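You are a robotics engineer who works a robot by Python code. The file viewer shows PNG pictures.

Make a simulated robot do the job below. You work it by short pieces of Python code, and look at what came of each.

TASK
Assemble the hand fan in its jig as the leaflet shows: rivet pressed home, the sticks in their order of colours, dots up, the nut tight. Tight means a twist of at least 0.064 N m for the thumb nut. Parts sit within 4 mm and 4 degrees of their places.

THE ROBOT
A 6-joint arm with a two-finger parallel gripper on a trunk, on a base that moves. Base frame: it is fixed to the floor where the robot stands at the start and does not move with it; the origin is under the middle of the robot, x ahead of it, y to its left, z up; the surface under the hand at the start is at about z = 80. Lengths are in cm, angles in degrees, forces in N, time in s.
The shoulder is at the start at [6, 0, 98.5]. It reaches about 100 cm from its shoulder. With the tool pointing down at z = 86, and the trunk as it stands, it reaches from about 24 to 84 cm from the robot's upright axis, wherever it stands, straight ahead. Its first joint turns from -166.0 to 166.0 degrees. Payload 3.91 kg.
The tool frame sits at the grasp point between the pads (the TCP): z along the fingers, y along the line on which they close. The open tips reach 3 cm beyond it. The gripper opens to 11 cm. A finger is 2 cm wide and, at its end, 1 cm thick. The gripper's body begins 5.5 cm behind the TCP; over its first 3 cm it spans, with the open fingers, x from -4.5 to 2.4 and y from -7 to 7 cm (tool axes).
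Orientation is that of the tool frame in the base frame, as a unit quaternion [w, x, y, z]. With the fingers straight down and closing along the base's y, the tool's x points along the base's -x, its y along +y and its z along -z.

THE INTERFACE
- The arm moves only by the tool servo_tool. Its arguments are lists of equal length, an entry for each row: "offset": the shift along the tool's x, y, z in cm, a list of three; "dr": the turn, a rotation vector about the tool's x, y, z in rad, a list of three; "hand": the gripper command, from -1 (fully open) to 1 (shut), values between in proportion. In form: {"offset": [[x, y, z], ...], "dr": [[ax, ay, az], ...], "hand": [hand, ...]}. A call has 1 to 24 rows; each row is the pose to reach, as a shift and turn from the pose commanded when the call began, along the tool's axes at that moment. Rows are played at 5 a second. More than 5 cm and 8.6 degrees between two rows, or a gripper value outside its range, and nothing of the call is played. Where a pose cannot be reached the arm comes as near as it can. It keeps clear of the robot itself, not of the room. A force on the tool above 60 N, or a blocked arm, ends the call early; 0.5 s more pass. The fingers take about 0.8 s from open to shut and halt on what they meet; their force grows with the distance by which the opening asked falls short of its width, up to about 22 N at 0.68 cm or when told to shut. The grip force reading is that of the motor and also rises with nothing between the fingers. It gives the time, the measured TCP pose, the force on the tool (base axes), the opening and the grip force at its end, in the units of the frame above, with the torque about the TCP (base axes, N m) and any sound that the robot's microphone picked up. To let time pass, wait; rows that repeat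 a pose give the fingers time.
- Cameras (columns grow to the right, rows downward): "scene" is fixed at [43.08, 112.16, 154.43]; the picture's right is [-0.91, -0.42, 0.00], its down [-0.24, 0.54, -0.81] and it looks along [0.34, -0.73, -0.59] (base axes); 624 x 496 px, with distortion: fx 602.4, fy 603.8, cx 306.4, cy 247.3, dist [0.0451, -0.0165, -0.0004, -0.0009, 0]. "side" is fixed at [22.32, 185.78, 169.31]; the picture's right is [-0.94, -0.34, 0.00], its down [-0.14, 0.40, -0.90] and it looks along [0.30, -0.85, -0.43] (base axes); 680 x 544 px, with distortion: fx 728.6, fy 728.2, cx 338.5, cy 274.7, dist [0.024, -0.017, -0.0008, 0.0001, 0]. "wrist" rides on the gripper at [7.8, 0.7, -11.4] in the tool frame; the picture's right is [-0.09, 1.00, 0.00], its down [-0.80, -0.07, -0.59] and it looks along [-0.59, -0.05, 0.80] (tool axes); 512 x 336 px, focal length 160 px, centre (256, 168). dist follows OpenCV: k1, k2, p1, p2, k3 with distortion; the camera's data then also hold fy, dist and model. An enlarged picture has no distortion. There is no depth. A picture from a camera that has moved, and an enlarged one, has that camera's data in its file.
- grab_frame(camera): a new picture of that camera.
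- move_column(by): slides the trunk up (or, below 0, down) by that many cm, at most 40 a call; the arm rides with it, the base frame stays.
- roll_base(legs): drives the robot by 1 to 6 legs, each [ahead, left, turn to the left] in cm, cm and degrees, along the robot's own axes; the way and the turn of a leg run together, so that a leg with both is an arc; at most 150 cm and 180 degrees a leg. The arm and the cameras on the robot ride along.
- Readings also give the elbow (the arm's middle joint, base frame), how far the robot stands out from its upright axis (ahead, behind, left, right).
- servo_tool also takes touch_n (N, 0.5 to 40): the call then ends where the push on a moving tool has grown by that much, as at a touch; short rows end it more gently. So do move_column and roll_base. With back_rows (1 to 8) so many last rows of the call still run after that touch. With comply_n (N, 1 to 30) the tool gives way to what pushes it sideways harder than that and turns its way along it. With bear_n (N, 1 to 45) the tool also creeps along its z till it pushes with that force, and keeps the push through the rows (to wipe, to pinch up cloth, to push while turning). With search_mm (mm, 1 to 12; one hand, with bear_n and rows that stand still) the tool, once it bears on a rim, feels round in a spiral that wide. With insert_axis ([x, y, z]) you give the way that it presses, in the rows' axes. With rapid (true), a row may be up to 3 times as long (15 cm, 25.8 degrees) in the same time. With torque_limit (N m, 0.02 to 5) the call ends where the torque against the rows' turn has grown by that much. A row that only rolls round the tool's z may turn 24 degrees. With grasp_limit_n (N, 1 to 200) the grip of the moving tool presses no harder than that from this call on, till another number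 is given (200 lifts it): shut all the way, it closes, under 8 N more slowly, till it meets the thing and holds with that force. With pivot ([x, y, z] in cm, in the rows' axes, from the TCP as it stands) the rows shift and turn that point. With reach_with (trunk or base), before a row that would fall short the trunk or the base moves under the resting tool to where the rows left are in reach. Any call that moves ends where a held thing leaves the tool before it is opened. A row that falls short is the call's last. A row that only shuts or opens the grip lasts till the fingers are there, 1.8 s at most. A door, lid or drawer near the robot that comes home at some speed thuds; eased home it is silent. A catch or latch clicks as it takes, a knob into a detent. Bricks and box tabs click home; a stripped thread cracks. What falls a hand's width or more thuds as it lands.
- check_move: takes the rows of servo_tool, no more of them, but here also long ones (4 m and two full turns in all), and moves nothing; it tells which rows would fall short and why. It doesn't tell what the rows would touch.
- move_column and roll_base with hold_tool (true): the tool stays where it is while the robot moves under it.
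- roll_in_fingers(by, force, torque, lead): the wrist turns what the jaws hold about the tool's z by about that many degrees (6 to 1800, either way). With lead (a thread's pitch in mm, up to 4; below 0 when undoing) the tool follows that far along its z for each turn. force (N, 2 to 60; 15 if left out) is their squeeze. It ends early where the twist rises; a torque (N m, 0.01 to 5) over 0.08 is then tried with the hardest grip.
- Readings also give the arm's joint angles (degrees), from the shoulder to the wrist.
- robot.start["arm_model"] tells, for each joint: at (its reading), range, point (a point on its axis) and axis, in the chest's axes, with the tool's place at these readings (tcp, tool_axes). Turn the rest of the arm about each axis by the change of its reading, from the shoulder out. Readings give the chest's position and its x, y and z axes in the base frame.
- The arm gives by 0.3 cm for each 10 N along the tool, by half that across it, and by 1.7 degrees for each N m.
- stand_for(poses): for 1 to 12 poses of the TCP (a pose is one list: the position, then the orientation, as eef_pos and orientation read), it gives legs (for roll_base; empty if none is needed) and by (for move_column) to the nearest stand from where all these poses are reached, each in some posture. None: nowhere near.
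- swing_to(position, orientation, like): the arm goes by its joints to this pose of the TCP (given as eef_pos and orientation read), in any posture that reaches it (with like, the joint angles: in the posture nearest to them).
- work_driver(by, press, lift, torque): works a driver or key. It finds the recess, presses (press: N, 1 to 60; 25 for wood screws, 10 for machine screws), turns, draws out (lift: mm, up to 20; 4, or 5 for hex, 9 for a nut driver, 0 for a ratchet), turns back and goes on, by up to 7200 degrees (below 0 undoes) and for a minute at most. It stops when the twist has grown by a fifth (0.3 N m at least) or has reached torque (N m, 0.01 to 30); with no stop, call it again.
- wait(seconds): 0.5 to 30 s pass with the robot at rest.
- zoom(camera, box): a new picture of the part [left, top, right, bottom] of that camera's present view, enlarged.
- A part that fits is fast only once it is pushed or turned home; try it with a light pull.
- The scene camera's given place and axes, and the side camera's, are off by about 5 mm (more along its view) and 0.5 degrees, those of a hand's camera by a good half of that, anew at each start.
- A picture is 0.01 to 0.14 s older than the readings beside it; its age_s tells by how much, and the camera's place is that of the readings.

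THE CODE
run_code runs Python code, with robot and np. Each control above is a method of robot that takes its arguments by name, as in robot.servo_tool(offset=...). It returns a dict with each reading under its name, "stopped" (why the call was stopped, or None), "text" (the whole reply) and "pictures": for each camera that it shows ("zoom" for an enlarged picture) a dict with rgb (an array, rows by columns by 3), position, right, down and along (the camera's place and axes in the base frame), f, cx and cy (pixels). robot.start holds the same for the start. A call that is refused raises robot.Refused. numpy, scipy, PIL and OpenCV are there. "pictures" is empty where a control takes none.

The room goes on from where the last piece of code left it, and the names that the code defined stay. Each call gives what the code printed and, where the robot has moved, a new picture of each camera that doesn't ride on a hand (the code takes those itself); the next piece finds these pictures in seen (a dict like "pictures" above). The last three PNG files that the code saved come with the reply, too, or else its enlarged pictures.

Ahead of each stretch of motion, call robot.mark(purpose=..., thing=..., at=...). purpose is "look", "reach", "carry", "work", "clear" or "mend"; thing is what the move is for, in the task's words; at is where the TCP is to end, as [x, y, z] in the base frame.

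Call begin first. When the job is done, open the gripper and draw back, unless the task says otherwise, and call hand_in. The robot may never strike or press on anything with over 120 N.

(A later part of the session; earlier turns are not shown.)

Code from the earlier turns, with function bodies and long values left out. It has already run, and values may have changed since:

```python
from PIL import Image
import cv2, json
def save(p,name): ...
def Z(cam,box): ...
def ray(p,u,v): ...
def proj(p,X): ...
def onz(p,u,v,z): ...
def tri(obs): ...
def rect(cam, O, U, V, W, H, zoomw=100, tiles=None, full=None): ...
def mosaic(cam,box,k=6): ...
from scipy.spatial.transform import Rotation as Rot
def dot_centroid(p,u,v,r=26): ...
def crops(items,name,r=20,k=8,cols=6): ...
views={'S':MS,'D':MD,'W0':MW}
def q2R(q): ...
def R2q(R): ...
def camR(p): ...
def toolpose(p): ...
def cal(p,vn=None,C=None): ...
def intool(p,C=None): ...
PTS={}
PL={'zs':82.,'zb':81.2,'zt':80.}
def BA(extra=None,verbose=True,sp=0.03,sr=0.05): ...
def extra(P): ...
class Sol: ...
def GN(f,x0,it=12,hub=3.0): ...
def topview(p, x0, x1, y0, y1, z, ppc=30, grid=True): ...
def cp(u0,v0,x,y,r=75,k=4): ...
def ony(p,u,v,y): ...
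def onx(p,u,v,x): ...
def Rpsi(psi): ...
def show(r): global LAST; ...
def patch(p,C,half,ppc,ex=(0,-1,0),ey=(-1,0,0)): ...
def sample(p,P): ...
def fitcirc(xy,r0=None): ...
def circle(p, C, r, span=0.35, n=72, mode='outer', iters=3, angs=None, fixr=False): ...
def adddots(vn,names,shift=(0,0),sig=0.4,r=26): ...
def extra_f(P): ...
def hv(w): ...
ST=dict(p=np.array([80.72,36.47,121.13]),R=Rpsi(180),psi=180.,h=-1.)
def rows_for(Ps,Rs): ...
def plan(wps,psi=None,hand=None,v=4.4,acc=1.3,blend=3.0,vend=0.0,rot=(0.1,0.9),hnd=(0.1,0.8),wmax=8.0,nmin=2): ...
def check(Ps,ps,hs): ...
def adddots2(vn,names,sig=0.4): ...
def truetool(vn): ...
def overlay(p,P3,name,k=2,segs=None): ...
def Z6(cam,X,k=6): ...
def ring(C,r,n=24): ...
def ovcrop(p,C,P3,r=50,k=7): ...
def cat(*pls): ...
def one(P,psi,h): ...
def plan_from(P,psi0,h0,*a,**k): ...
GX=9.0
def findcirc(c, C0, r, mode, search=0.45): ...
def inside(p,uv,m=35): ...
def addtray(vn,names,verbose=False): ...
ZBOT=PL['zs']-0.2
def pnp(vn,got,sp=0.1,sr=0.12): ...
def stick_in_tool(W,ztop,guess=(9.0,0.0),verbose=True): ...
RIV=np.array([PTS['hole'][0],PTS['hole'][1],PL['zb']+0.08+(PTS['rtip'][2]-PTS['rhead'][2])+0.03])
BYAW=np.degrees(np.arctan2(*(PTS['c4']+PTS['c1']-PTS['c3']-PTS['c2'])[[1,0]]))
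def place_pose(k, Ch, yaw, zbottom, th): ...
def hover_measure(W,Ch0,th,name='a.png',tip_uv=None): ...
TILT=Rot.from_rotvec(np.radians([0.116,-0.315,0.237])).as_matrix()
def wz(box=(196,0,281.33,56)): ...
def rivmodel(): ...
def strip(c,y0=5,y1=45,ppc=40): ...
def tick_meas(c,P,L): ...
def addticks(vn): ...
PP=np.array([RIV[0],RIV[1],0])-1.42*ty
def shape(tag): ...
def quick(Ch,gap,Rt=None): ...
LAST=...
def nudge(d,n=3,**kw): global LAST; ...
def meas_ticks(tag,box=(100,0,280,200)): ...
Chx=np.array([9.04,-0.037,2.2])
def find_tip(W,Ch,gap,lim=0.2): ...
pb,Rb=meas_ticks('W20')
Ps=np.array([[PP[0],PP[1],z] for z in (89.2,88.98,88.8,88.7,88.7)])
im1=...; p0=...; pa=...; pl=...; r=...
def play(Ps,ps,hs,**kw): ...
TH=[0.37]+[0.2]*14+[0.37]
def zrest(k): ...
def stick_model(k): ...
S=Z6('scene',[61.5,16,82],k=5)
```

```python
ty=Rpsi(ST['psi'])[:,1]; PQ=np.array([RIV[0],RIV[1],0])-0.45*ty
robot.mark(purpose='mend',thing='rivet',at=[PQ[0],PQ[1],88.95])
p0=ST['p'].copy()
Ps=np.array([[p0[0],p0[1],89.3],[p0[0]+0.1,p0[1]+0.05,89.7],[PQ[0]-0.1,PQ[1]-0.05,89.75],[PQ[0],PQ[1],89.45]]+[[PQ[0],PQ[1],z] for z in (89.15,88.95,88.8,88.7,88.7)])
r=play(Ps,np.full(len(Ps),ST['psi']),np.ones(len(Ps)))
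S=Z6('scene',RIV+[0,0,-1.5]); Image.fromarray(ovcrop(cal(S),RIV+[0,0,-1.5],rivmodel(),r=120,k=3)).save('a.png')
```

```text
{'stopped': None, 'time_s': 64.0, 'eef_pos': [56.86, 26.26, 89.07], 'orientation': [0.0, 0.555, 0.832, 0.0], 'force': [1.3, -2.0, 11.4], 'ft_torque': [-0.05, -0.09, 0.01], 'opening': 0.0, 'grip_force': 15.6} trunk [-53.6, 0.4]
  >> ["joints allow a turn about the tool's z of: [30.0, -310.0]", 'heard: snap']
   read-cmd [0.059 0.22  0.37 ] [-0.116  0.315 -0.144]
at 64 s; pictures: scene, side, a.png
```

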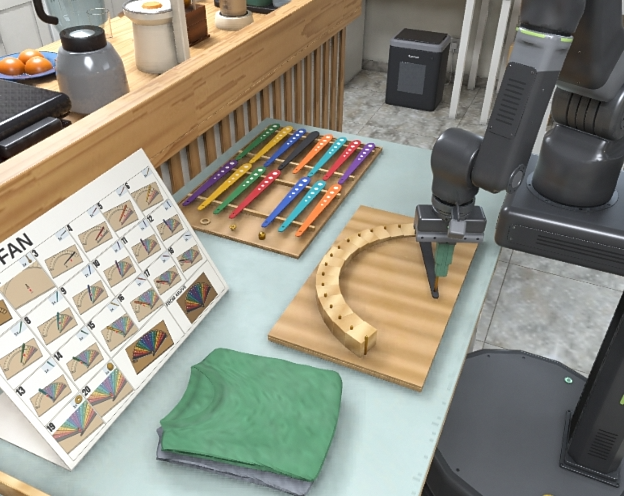

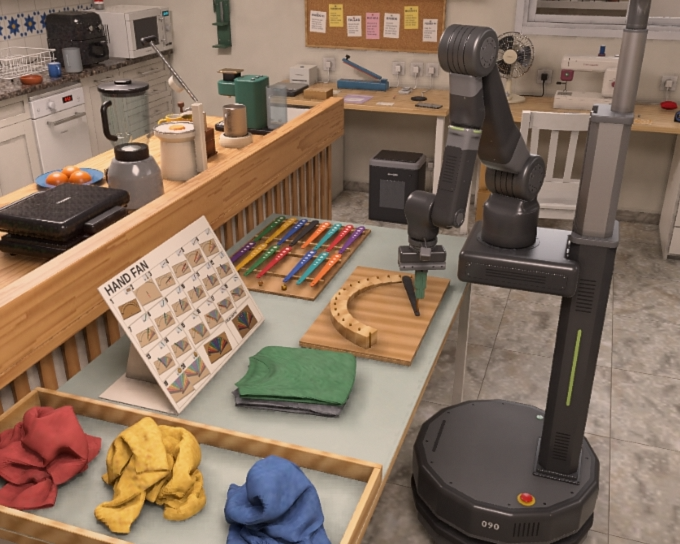

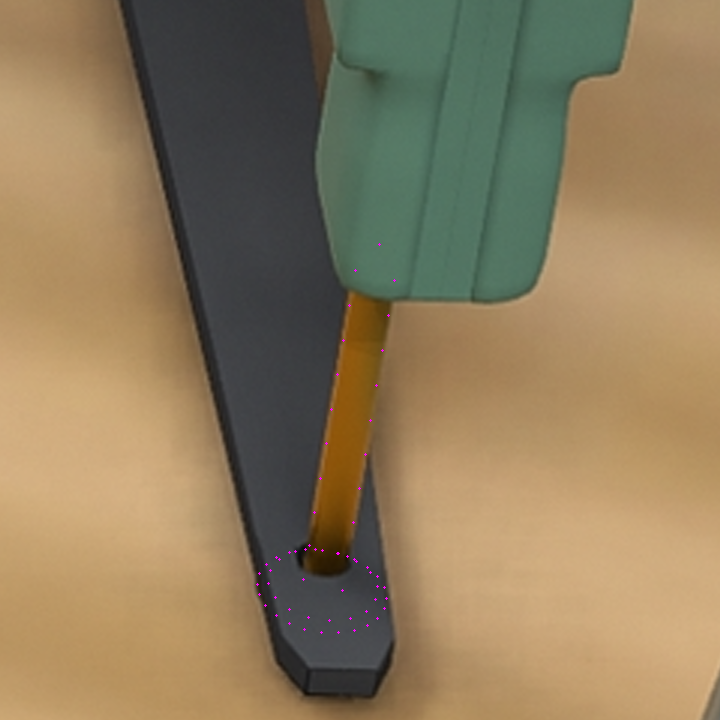

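```python
ORDER=['A3','A4','A0','A6','A5','A1','A2','A7','B0','B5','B2','B7','B6','B3','B1','B4']
COL=['black','red','orange','yellow','green','teal','blue','purple','purple','blue','teal','green','yellow','orange','red','black']
SYS_T=np.zeros(3)
def grasp_pose(k,depth=0.3):
    h=PTS[ORDER[k]+'h']; return np.array([h[0]+0.012,h[1]-GX,ZBOT-depth+3])
G=grasp_pose(1); p0=ST['p'].copy()
robot.mark(purpose='reach',thing='red stick',at=G.tolist())
pl=plan([[p0[0],p0[1],90.8],[G[0],G[1],89.5],G+[0,0,1.6]],psi=89.95,hand=hv(2.9),blend=[(0.9,5),(7,2.5)],rot=(0.1,0.85),hnd=(0.15,0.7),acc=1.3,v=4.7)
r=play(*pl); print(len(pl[0]))
def tray_names(k):
    left=ORDER[k:]; return [n+'h' for n in left]+[n+'d4' for n in left if n+'d4' in PTS and n!=ORDER[k]]
views['T1']=mosaic('wrist',[120,0,400,190]); p_,R_=pnp('T1',addtray('T1',tray_names(1)),sr=0.15)
```

```text
{'stopped': None, 'time_s': 68.3, 'eef_pos': [104.04, 10.26, 85.77], 'orientation': [0.002, 0.706, 0.709, 0.002], 'force': [-0.6, 0.0, 0.9], 'ft_torque': [0.0, 0.04, 0.0], 'opening': 2.94, 'grip_force': 0.1} trunk [-53.6, 0.4]
  >> ["joints allow a turn about the tool's z of: [60.0, -270.0]"]
   read-cmd [0.059 0.106 0.024] [-0.116 -0.009  0.056]
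16
pnp n=8 rms=0.34 true-cmd [-0.029  0.078  0.048] [-0.186  0.038 -0.047] sd [0.008 0.008 0.009]
at 68 s; pictures: scene, side, 460_zoom.png, 461_zoom.png, 462_zoom.png
```

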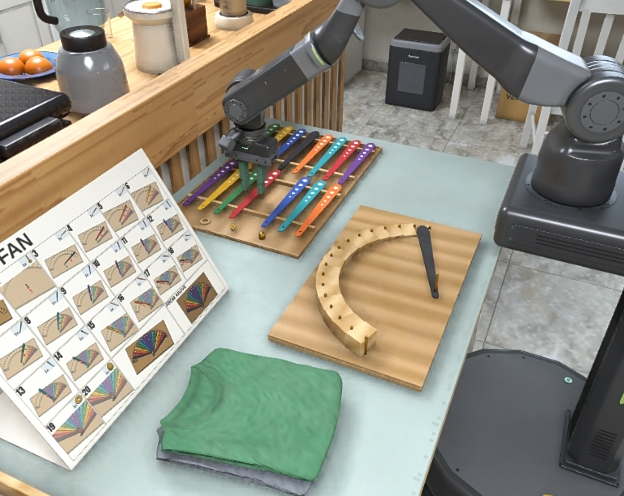

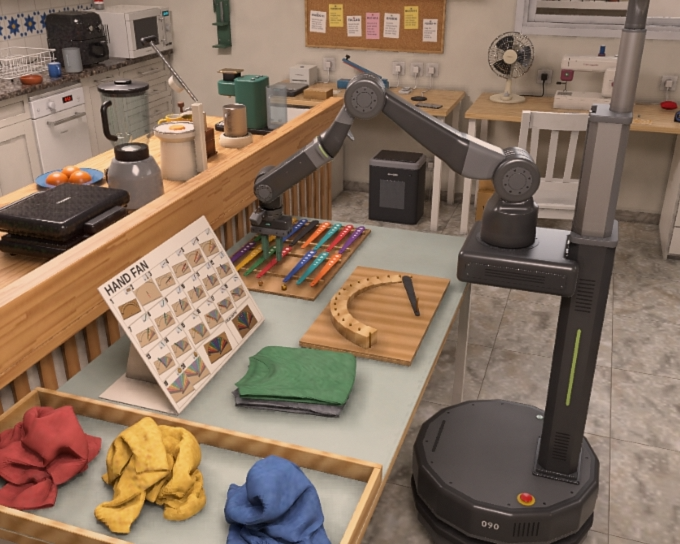

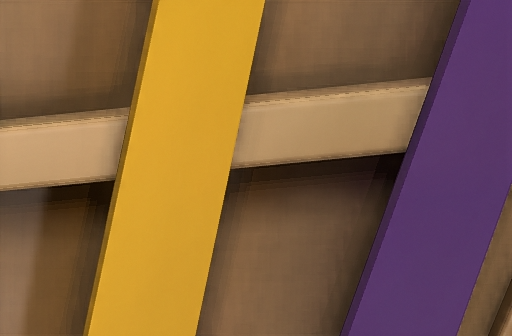

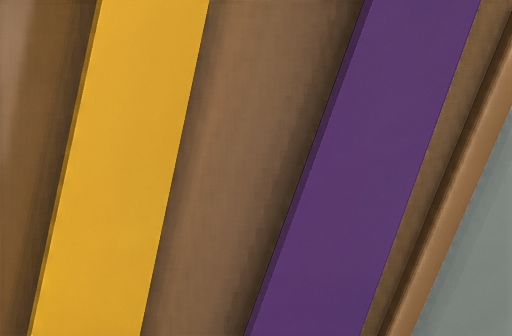

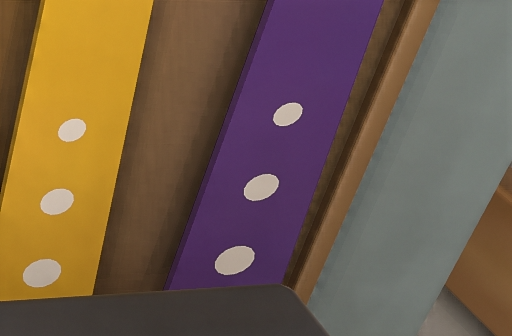

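```python
Ps=np.array([G+[0,0,d] for d in (0.9,0.3,0.05,0,0)])
r=play(Ps,np.full(5,89.95),np.array([hv(2.9)]*4+[1.0]))
INH={}
def after_grasp(k):
    tag='G%d'%k; W=mosaic('wrist',[120,0,400,190]); views[tag]=W
    got=addtray(tag,tray_names(k+1)); own=PTS[ORDER[k]+'h']
    if len(got)>=3: p_,R_=pnp(tag,got,sr=0.15)
    else: p_,R_=ST['p'],Rpsi(ST['psi']); print('few features',len(got))
    t=R_.T@(own-p_); print('map hole in tool',t)
    Ch,yaw,w1,w0=stick_in_tool(W,t[2],guess=t[:2]*[1,0.5])
    INH[k]=dict(Ch=Ch.copy(),yaw=yaw,t=t,w1=w1)
    Image.fromarray(cv2.resize(W['rgb'],None,fx=0.4,fy=0.4,interpolation=cv2.INTER_AREA)).save('g.png')
    return Ch,yaw
Ch,yaw=after_grasp(1)
```

```text
{'stopped': None, 'time_s': 69.7, 'eef_pos': [104.05, 10.35, 84.25], 'orientation': [0.002, 0.706, 0.709, 0.002], 'force': [0.2, 0.1, 0.6], 'ft_torque': [0.04, -0.06, -0.02], 'opening': 1.79, 'grip_force': 21.8} trunk [-53.6, 0.4]
  >> ["joints allow a turn about the tool's z of: [60.0, -270.0]"]
   read-cmd [0.069 0.196 0.104] [-0.116 -0.009  0.056]
pnp n=8 rms=0.43 true-cmd [-0.043  0.111  0.095] [-0.263  0.146 -0.035] sd [0.007 0.006 0.007]
map hole in tool [8.896 0.047 2.573]
hole in tool [ 8.895 -0.009  2.573] r 0.284 sc 0.0112 yaw in tool -0.03 mid at hole -0.011 at 0 -0.006 width at hole 1.253 at TCP 1.881
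at 70 s; pictures: scene, side, g.png
```

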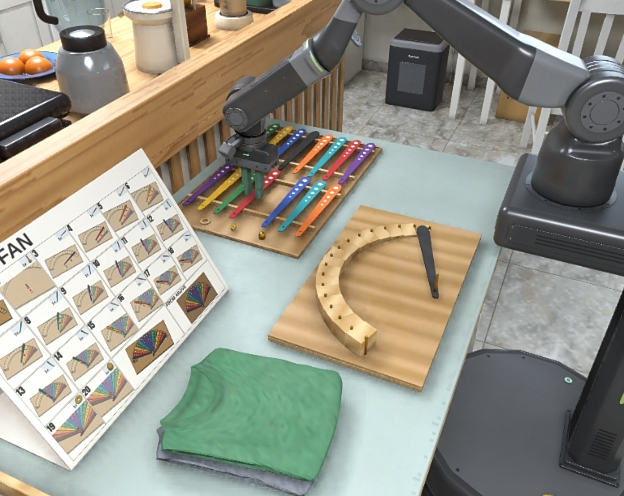

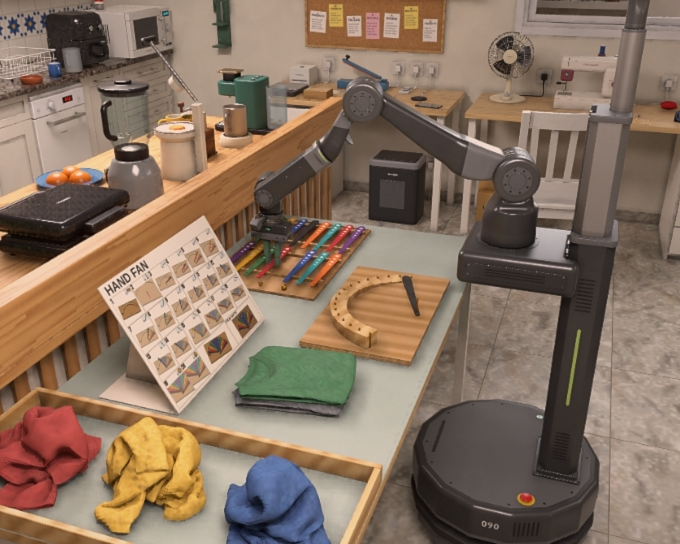

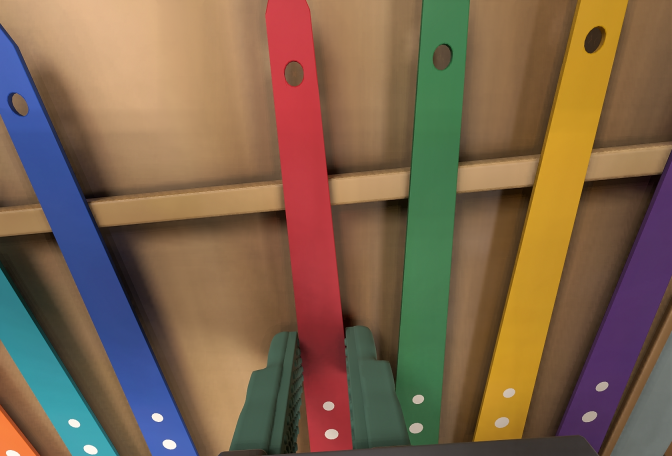

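```python
SYS=[np.array([-0.036,-0.034])]*4
CUR={}
def carry(k,gap=0.33):
    Ch,yaw=INH[k]['Ch'],INH[k]['yaw']
    hp,psi=place_pose(k,Ch,yaw-0.05,RIV[2]+gap,TH[k]); nom=hp.copy()
    hp[:2]+=np.mean(SYS[-6:],0)
    zend=zrest(k)+3+0.1
    CUR.update(k=k,nom=nom,psi=psi,zend=zend,gap=gap,Ch=Ch)
    robot.mark(purpose='carry',thing=COL[k]+' stick',at=[float(hp[0]),float(hp[1]),float(zend)])
    p0=ST['p'].copy()
    pl=plan([[p0[0],p0[1],90.6],[hp[0],hp[1],90.9],hp+[0,0,0.25]],psi=psi,hand=1.0,blend=[(4.8,6),(6,1.0)],rot=(0.1,0.9),acc=1.15,v=4.7,vend=0.1,wmax=8.4)
    pl=cat(pl,one(hp,psi,1)); print('rows',len(pl[0]))
    return play(*pl)
def look(name='a.png',record=True,prev=None):
    k=CUR['k']; Ch=CUR['Ch']; W=wz(); w=intool(W)
    C,r_,s_,q=findcirc(w,Ch,0.272,'outer',search=0.3)
    gap=ST['p'][2]-Ch[2]-RIV[2]
    T,q,vis=find_tip(W,Ch,gap); Rt=Rpsi(ST['psi']); dt=Ch-T; d=Rt@dt; d[2]=0
    print('hole now',(C-Ch)[:2],'r %.3f'%r_,'| hole-tip world',d[:2],'along %.3f across %.3f q %.0f'%(dt[0],dt[1],q),LAST['joint angles'])
    if record: SYS.append((ST['p']-d-CUR['nom'])[:2]); print('   sys',SYS[-1],'mean',np.mean(SYS[-6:],0))
    CUR['d']=d; CUR['dt']=dt
    if name: Image.fromarray(vis if prev is None else np.hstack([prev,vis])).save(name)
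    return d,vis
r=carry(1); d,vis=look()
```

```text
rows 16
{'stopped': None, 'time_s': 73.8, 'eef_pos': [61.91, 18.73, 89.24], 'orientation': [0.0, 0.488, 0.873, 0.003], 'force': [0.1, 0.0, -0.5], 'ft_torque': [0.03, 0.06, 0.01], 'opening': 1.79, 'grip_force': 21.6} trunk [-53.6, 0.4]
  >> ["joints allow a turn about the tool's z of: [60.0, -280.0]"]
   read-cmd [0.066 0.126 0.166] [ 0.184  0.148 -0.213]
hole now [0.002 0.007] r 0.284 | hole-tip world [-0.048  0.069] along 0.084 across -0.004 q 40 [-52.5, 44.7, 0.0, 124.6, 0.1, 10.3, 110.7]
   sys [ 0.012 -0.103] mean [-0.026 -0.048]
at 74 s; pictures: scene, side, a.png
```

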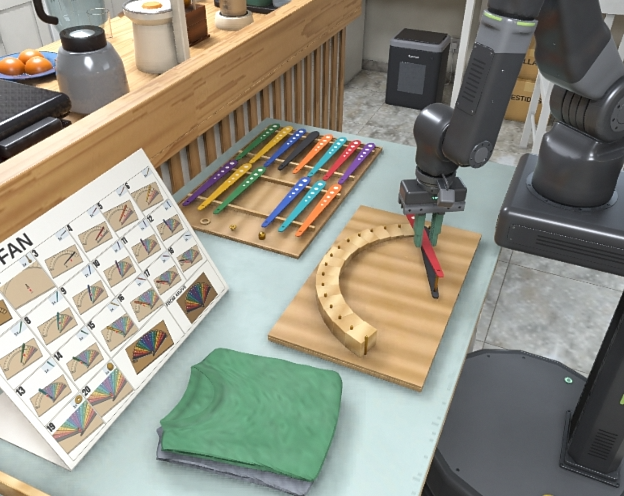

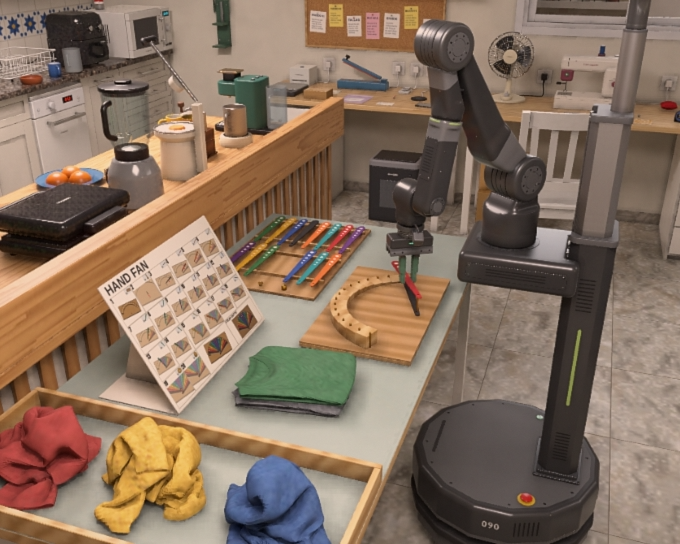

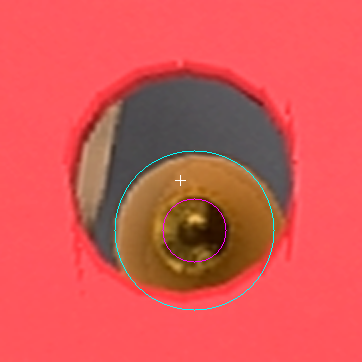

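```python
def trim(dz=-0.1,gain=0.35):
    tgt=CUR['nom'][:2]+np.mean(SYS[-6:],0); tgt=tgt*(1-gain)+gain*SYS[-1]
    return nudge([tgt[0]-ST['p'][0],tgt[1]-ST['p'][1],dz],n=2)
def centred(): dt=CUR['dt']; return (dt[0]/0.05)**2+(dt[1]/0.06)**2<=1
def centre(vis,maxn=4):
    for i in range(maxn):
        if centred(): break
        gap=ST['p'][2]-CUR['Ch'][2]-TH[CUR['k']]-RIV[2]
        trim(dz=-0.09 if gap>0.08 else 0.09); d,v=look(prev=vis); vis=np.hstack([vis,v])
    return vis
vis=centre(vis); print(centred(),ST['p'])
```

```text
Traceback (most recent call last):
  File "code65", line 12, in <module>
    vis=centre(vis); print(centred(),ST['p'])
  File "code65", line 10, in centre
    trim(dz=-0.09 if gap>0.08 else 0.09); d,v=look(prev=vis); vis=np.hstack([vis,v])
    ~~~~^^^^^^^^^^^^^^^^^^^^^^^^^^^^^^^^
  File "code65", line 4, in trim
    return nudge([tgt[0]-ST['p'][0],tgt[1]-ST['p'][1],dz],n=2)
  File "code49", line 6, in nudge
    r=robot.servo_tool(offset=off,dr=dr,hand=[ST['h']]*n,**kw); LAST=r; LOG.append(r['text'])
Refused: row 1 steps farther than a row can; nothing moved
at 74 s; pictures: scene, side
```

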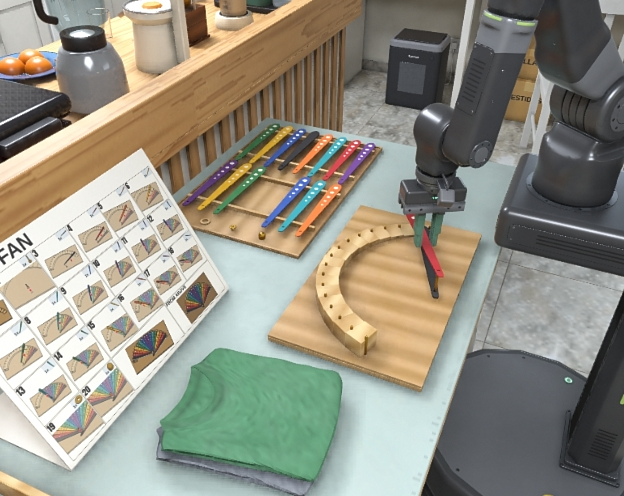

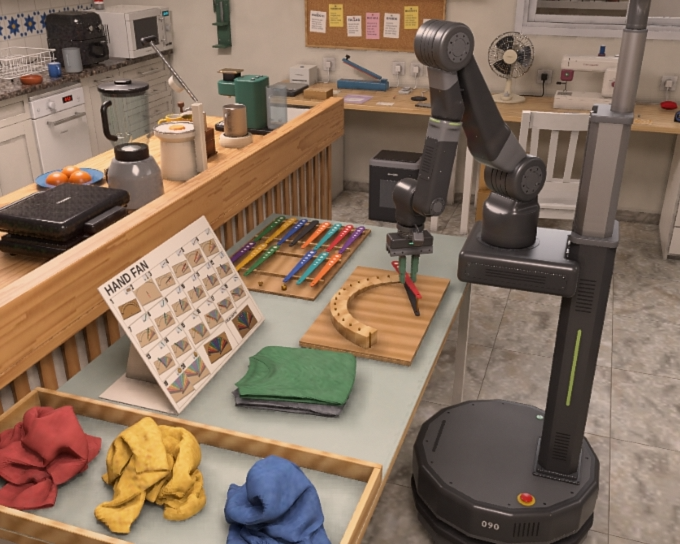

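```python
def aim(gain=0.25): return CUR['nom'][:2]+np.mean(SYS[-6:],0)*(1-gain)+gain*SYS[-1]
def trim(dz=-0.1,gain=0.25):
    d=aim(gain)-ST['p'][:2]; assert np.linalg.norm(d)<0.3
    return nudge([d[0],d[1],dz],n=2)
vis=centre(vis); print(centred(),ST['p'])
```

```text
nudge [ 0.019 -0.028 -0.09 ] None 74.5 [61.96, 18.74, 89.11] [-0.3, 0.2, 0.2] []
hole now [0.003 0.008] r 0.283 | hole-tip world [-0.015 -0.014] along -0.004 across -0.020 q 37 [-52.4, 45.0, 0.0, 124.7, 0.1, 9.9, 110.7]
   sys [-0.002 -0.048] mean [-0.022 -0.048]
True [61.864 18.577 88.984]
at 75 s; pictures: scene, side, a.png
```

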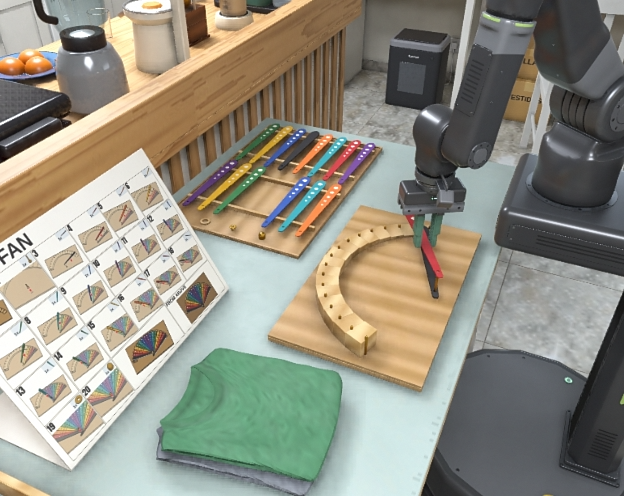

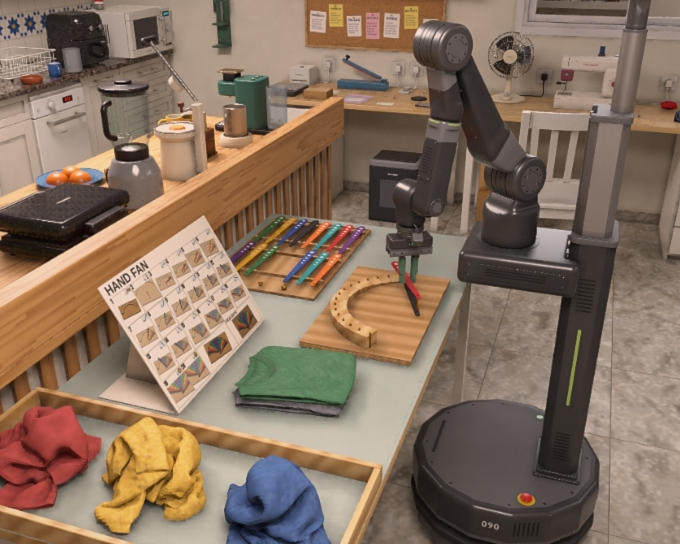

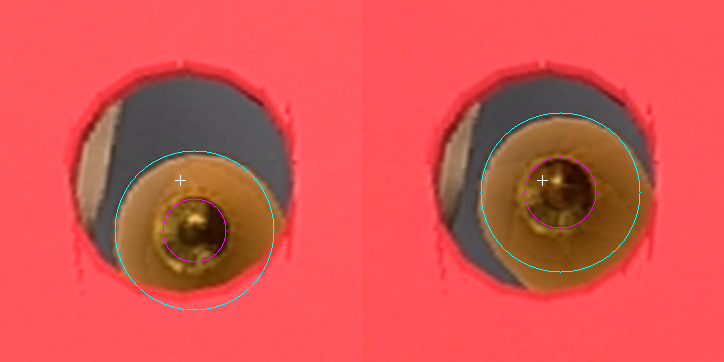

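```python
def slide():
    by=float(CUR['zend']+0.05-ST['p'][2]); assert -4.3<by<0; CUR['by']=by
    r=show(robot.move_column(by=by)); ST['p'][2]+=by
    return r
r=slide(); print(r['joint angles'],r['chest position'])
def seat_view(name='a.png'):
    k=CUR['k']; W=wz(); w=intool(W); S=Z6('scene',RIV+[0,0,-2])
    a_=cv2.resize(patch(w,CUR['Ch'],0.9,120,ex=(0,1,0),ey=(-1,0,0)),(480,480),interpolation=cv2.INTER_CUBIC)
    b_=ovcrop(cal(S),RIV+[0,0,-2],np.vstack([stick_model(k),[RIV]]),r=120,k=2)
    Image.fromarray(np.hstack([a_,b_])).save(name)
seat_view()
if not r['stopped'] and 'pop' not in r['text']:
    r=play(*one(ST['p'],ST['psi'],hv(2.7))); seat_view('b.png')
```

```text
{'stopped': None, 'time_s': 75.6, 'eef_pos': [61.89, 18.73, 85.13], 'orientation': [0.001, 0.487, 0.874, 0.003], 'force': [0.2, -0.2, -0.2], 'ft_torque': [0.01, 0.01, 0.01], 'opening': 1.79, 'grip_force': 21.8} trunk [-49.6, 4.4]
[-52.5, 45.1, 0.0, 124.6, -0.1, 10.0, 111.0] [33.37, 0.18, 108.07]
{'stopped': None, 'time_s': 76.4, 'eef_pos': [61.73, 18.73, 85.08], 'orientation': [0.0, 0.488, 0.873, 0.002], 'force': [-0.7, 0.6, 0.0], 'ft_torque': [0.01, 0.01, -0.01], 'opening': 2.72, 'grip_force': 0.1} trunk [-49.6, 4.4]
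  >> ['mean force: [-0.21, 0.07, 0.04]', "joints allow a turn about the tool's z of: [60.0, -280.0]"]
   read-cmd [-0.134  0.153  0.041] [ 0.084  0.204 -0.213]
at 76 s; pictures: scene, side, a.png, b.png
```

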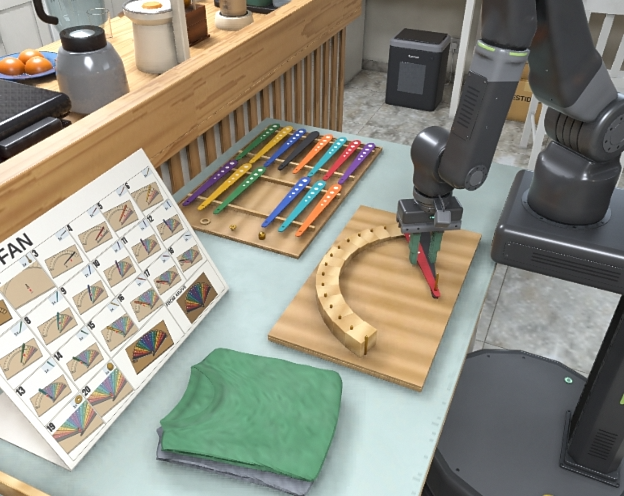

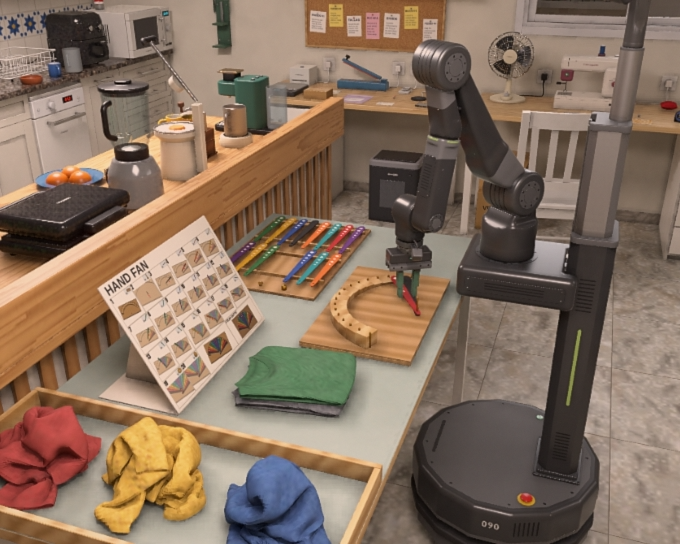

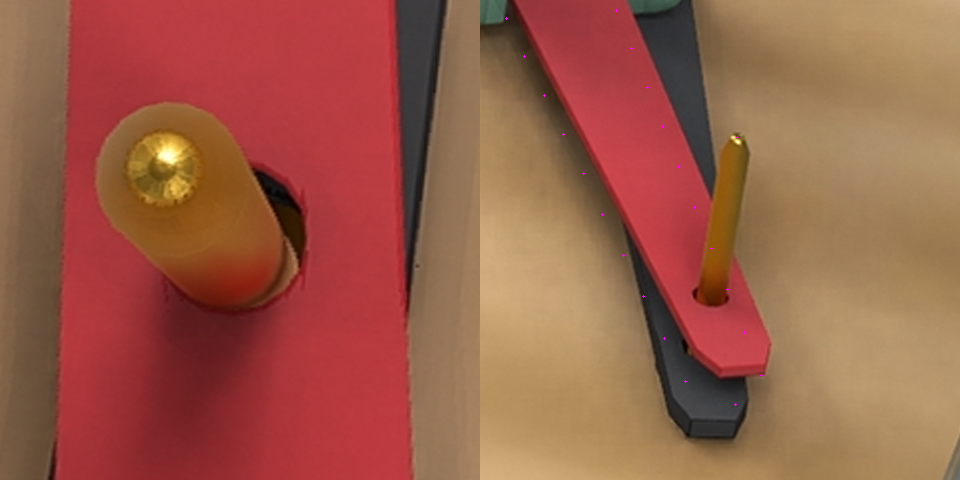

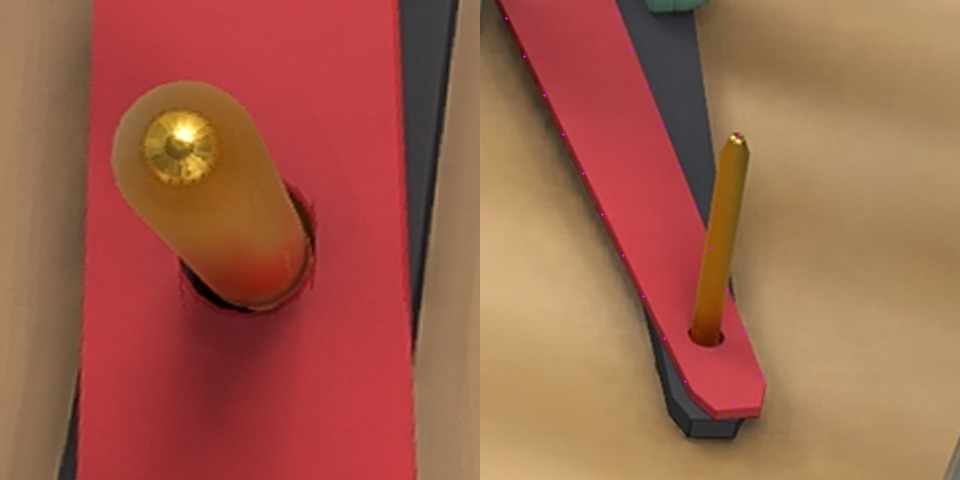

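```python
SYS_T=np.array([-0.035,0.09,0.07])
def retreat():
    k=CUR['k']; by=-CUR['by']
    robot.mark(purpose='clear',thing=COL[k]+' stick',at=(ST['p']+[0,0,by]).tolist())
    r=show(robot.move_column(by=by)); ST['p'][2]+=by; return r
def reach(k):
    G=grasp_pose(k,depth=0.28)-SYS_T; p0=ST['p'].copy()
    robot.mark(purpose='reach',thing=COL[k]+' stick',at=G.tolist())
    pl=plan([[G[0],G[1],max(88.6,p0[2]-0.6)],G+[0,0,0.9]],psi=89.95,hand=hv(2.9),blend=[(7,2.6)],rot=(0.0,0.88),hnd=(0.1,0.7),acc=1.3,v=4.7,vend=0.35,wmax=8.4)
    Ps=np.array([G+[0,0,d] for d in (0.35,0.05,0,0)])
    pl=cat(pl,(Ps,np.full(4,89.95),np.array([hv(2.9)]*3+[1.0]))); print('rows',len(pl[0]))
    if len(pl[0])>24:
        n=len(pl[0])-5; play(*[x[:n] for x in pl]); return play(*[x[n:] for x in pl])
    return play(*pl)
r=retreat(); r=reach(2); Ch,yaw=after_grasp(2)
S=Z6('scene',[64,16,82],k=5); overlay(cal(S),np.vstack([stick_model(0),stick_model(1),[RIV]]),'a.png',k=1.5)
```

```text
{'stopped': None, 'time_s': 77.5, 'eef_pos': [61.91, 18.71, 89.11], 'orientation': [0.0, 0.488, 0.873, 0.002], 'force': [0.1, -0.2, 0.1], 'ft_torque': [0.01, 0.0, -0.01], 'opening': 2.72, 'grip_force': 0.0} trunk [-53.6, 0.4]
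rows 15
{'stopped': None, 'time_s': 81.0, 'eef_pos': [88.07, 10.31, 84.19], 'orientation': [0.0, 0.705, 0.709, -0.001], 'force': [-0.1, 0.0, 0.3], 'ft_torque': [-0.03, 0.0, -0.01], 'opening': 1.83, 'grip_force': 22.3} trunk [-53.6, 0.4]
  >> ["joints allow a turn about the tool's z of: [60.0, -280.0]"]
   read-cmd [0.041 0.255 0.094] [-0.198  0.396  0.137]
pnp n=4 rms=0.14 true-cmd [0.032 0.202 0.051] [-0.412  0.296 -0.051] sd [0.01  0.012 0.021]
map hole in tool [ 8.901 -0.058  2.455]
hole in tool [8.911 0.047 2.455] r 0.268 sc 0.0026 yaw in tool 0.30 mid at hole 0.047 at 0 -0.001 width at hole 1.256 at TCP 1.883
at 81 s; pictures: scene, side, g.png, a.png
```

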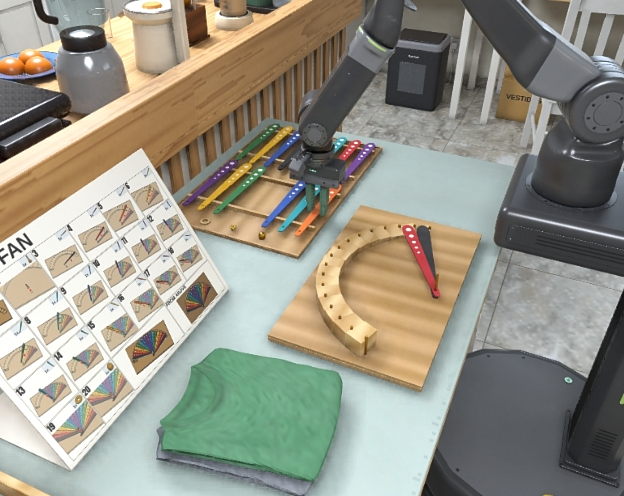

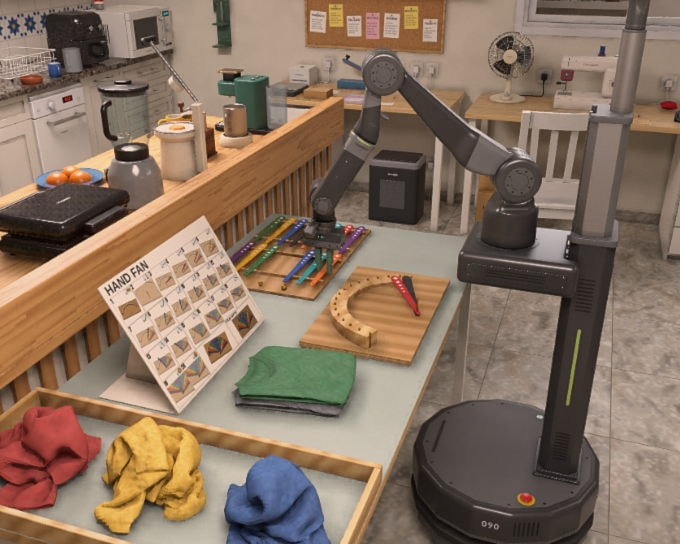

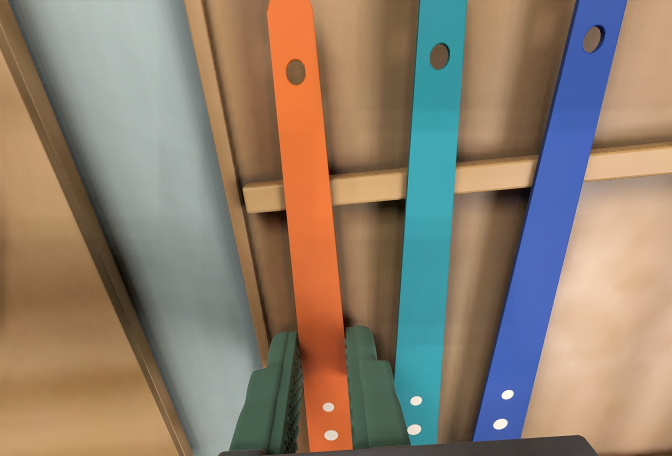

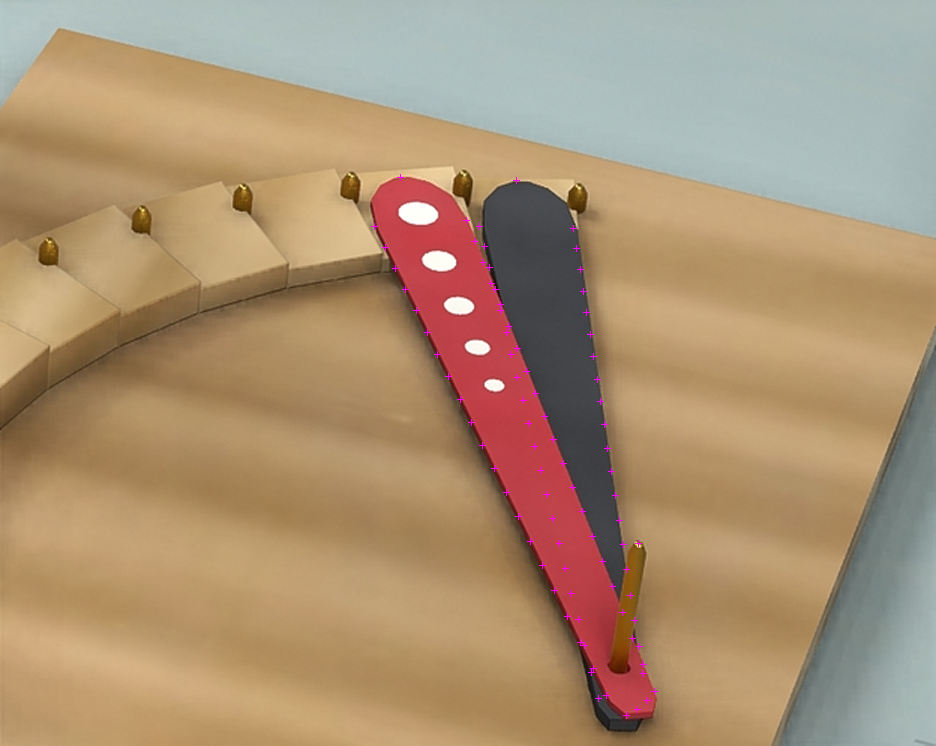

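```python
r=carry(2); d,vis=look(); vis=centre(vis); print(centred(),ST['p'])
```

```text
rows 13
{'stopped': None, 'time_s': 84.0, 'eef_pos': [62.92, 19.41, 89.08], 'orientation': [0.001, 0.413, 0.911, 0.001], 'force': [1.2, -0.4, -0.1], 'ft_torque': [-0.01, -0.04, -0.01], 'opening': 1.83, 'grip_force': 22.1} trunk [-53.6, 0.4]
  >> ["joints allow a turn about the tool's z of: [70.0, -270.0]"]
   read-cmd [-0.073  0.012  0.124] [-0.06   0.163  0.087]
hole now [-0.002 -0.   ] r 0.267 | hole-tip world [-0.065 -0.019] along 0.028 across -0.061 q 38 [-51.7, 45.1, 0.0, 122.5, -0.4, 12.1, 100.9]
   sys [ 0.042 -0.029] mean [-0.009 -0.047]
nudge [ 0.026  0.005 -0.09 ] None 84.9 [63.07, 19.51, 89.07] [-0.2, 0.7, 0.4] []
hole now [-0.002 -0.001] r 0.268 | hole-tip world [-0.007 -0.032] along -0.020 across -0.026 q 40 [-51.6, 45.2, 0.0, 122.4, -0.4, 12.1, 100.8]
   sys [ 0.01 -0.01] mean [-0.002 -0.043]
True [63.019 19.403 88.866]
at 85 s; pictures: scene, side, a.png
```

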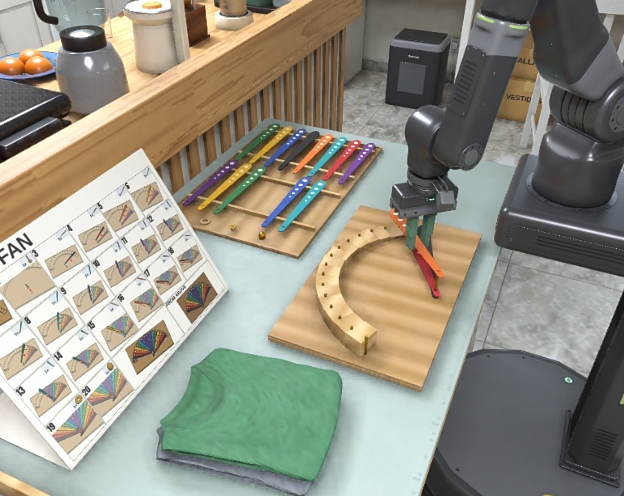

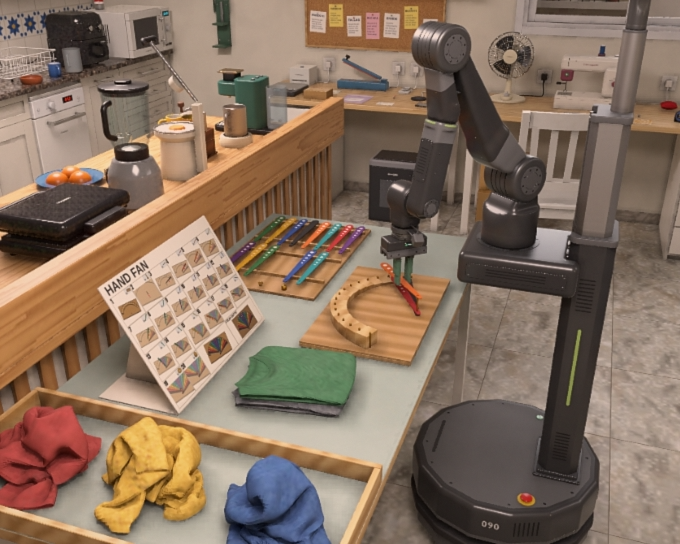

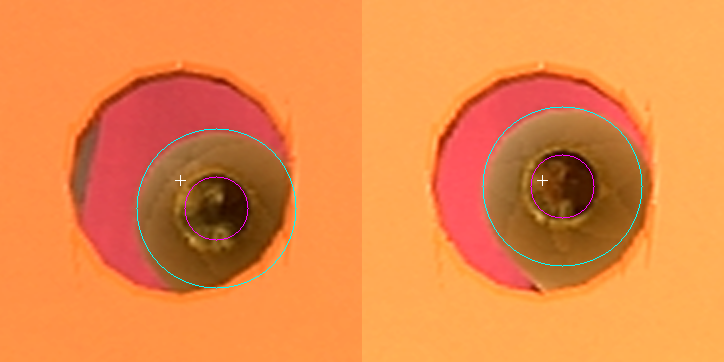

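```python
def fan_view(k,name='a.png'):
    a=np.radians(-67.5+9*max(k-2,0)); c=RIV+9.5*np.array([np.cos(a),np.sin(a),0]); c[2]=zrest(k)+0.3
    S=Z6('scene',c,k=4.2); overlay(cal(S),np.vstack([stick_model(k),[RIV]]),name,k=1.5)
def finish():
    k=CUR['k']; r=slide(); ok=not r['stopped'] and 'heard' not in r['text']
    if r['stopped']: return False
    r=play(*one(ST['p'],ST['psi'],hv(2.7))); ok=ok and not r['stopped'] and 'heard' not in r['text']
    return ok
def onward():
    k=CUR['k']; retreat(); r=reach(k+1); after_grasp(k+1); fan_view(k)
ok=finish()
if ok: onward()
else: seat_view()
```

```text
{'stopped': None, 'time_s': 85.7, 'eef_pos': [63.02, 19.42, 85.43], 'orientation': [0.001, 0.413, 0.911, 0.001], 'force': [0.2, 0.2, -0.7], 'ft_torque': [-0.02, -0.02, 0.0], 'opening': 1.83, 'grip_force': 22.0} trunk [-49.9, 4.1]
{'stopped': None, 'time_s': 86.7, 'eef_pos': [63.04, 19.47, 85.44], 'orientation': [0.001, 0.413, 0.911, 0.001], 'force': [-0.1, 0.5, -0.7], 'ft_torque': [-0.02, -0.01, -0.01], 'opening': 2.74, 'grip_force': 0.0} trunk [-49.9, 4.1]
  >> ['mean force: [0.0, 0.12, -0.31]', "joints allow a turn about the tool's z of: [70.0, -270.0]"]
   read-cmd [0.021 0.067 0.198] [-0.06   0.163  0.087]
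{'stopped': None, 'time_s': 87.7, 'eef_pos': [63.11, 19.43, 88.92], 'orientation': [0.001, 0.413, 0.911, 0.001], 'force': [-0.6, -0.1, -0.3], 'ft_torque': [0.01, 0.04, -0.02], 'opening': 2.74, 'grip_force': 0.0} trunk [-53.6, 0.4]
rows 19
{'stopped': None, 'time_s': 92.8, 'eef_pos': [112.03, 10.11, 84.35], 'orientation': [0.002, 0.705, 0.709, 0.001], 'force': [-1.1, -0.7, 0.0], 'ft_torque': [-0.01, 0.04, -0.02], 'opening': 1.84, 'grip_force': 21.7} trunk [-53.6, 0.4]
  >> ["joints allow a turn about the tool's z of: [70.0, -270.0]"]
   read-cmd [0.016 0.036 0.254] [-0.198  0.071  0.137]
pnp n=3 rms=0.09 true-cmd [-0.077  0.029  0.163] [-0.256  0.041  0.05 ] sd [0.012 0.008 0.017]
map hole in tool [9.067 0.056 2.591]
hole in tool [9.055 0.035 2.591] r 0.271 sc 0.0017 yaw in tool 0.28 mid at hole 0.036 at 0 -0.009 width at hole 1.272 at TCP 1.912
at 93 s; pictures: scene, side, g.png, a.png
```

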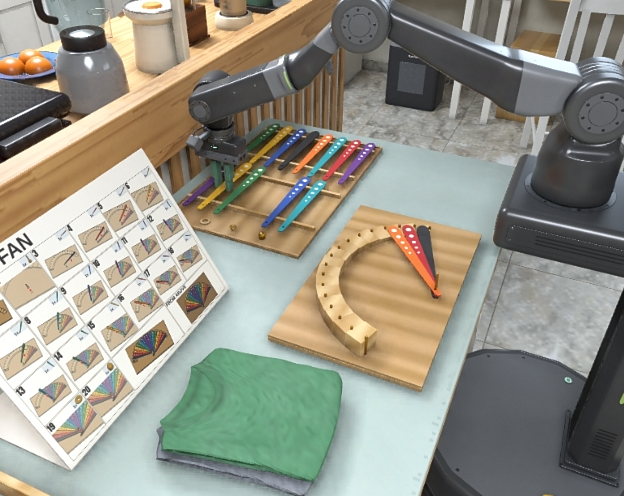

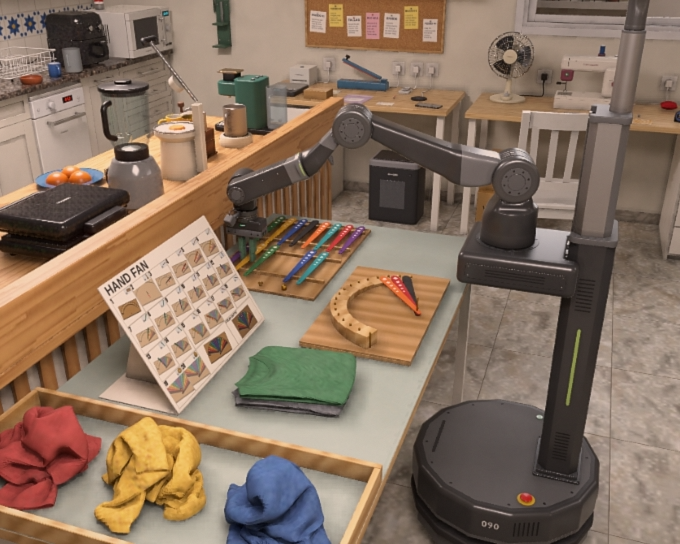

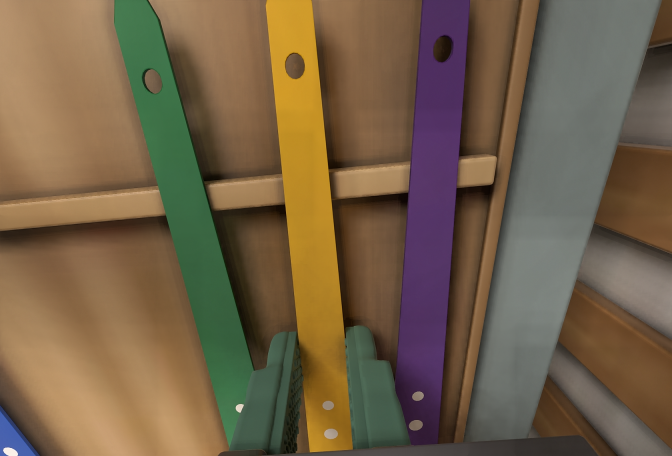

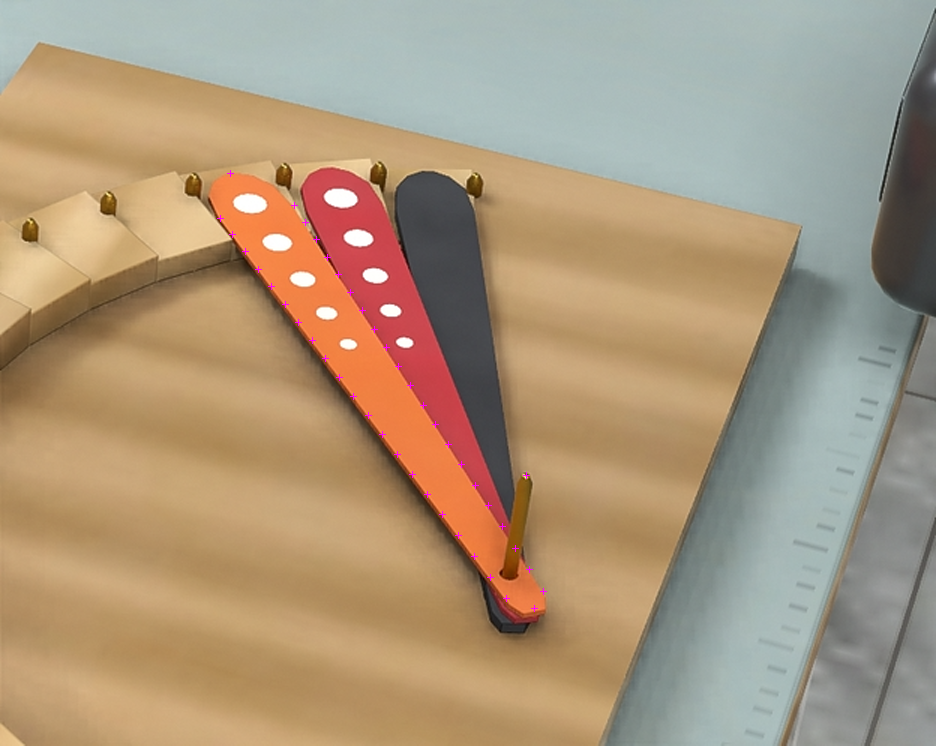

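```python
def check_sticks(k,ks=None):
    M=mosaic('scene',[305,205,455,365]); c=cal(M)
    for j in (ks or range(1,min(k,14)+1)):
        a=np.radians(BYAW-67.5+9*j); e=np.array([np.cos(a),np.sin(a),0]); n=np.array([-np.sin(a),np.cos(a),0]); o=np.array([RIV[0],RIV[1],zrest(j)+TH[j]]); s_=''
        for rr,r0 in((19.52,0.546),(11.5,0.26)):
            try:
                C,r_,sc,q=findcirc(c,o+e*rr,r0,'inner',search=0.5); d=C-o-e*rr
                s_+=' | r=%.1f: out %.2f left %.2f (dx %.2f dy %.2f, r %.2f)'%(rr,d@e,d@n,d[0],d[1],r_)
            except Exception as ex: s_+=' | fail'
        print(j,COL[j],s_)
    return M
M=check_sticks(2)
```

```text
1 red  | r=19.5: out -0.02 left -0.06 (dx -0.06 dy -0.02, r 0.55) | r=11.5: out -0.01 left -0.04 (dx -0.04 dy -0.02, r 0.26)
2 orange  | r=19.5: out -0.00 left 0.04 (dx 0.03 dy 0.03, r 0.55) | r=11.5: out 0.00 left 0.04 (dx 0.03 dy 0.02, r 0.25)
at 93 s; pictures: 547_zoom.png, 548_zoom.png, 549_zoom.png
```

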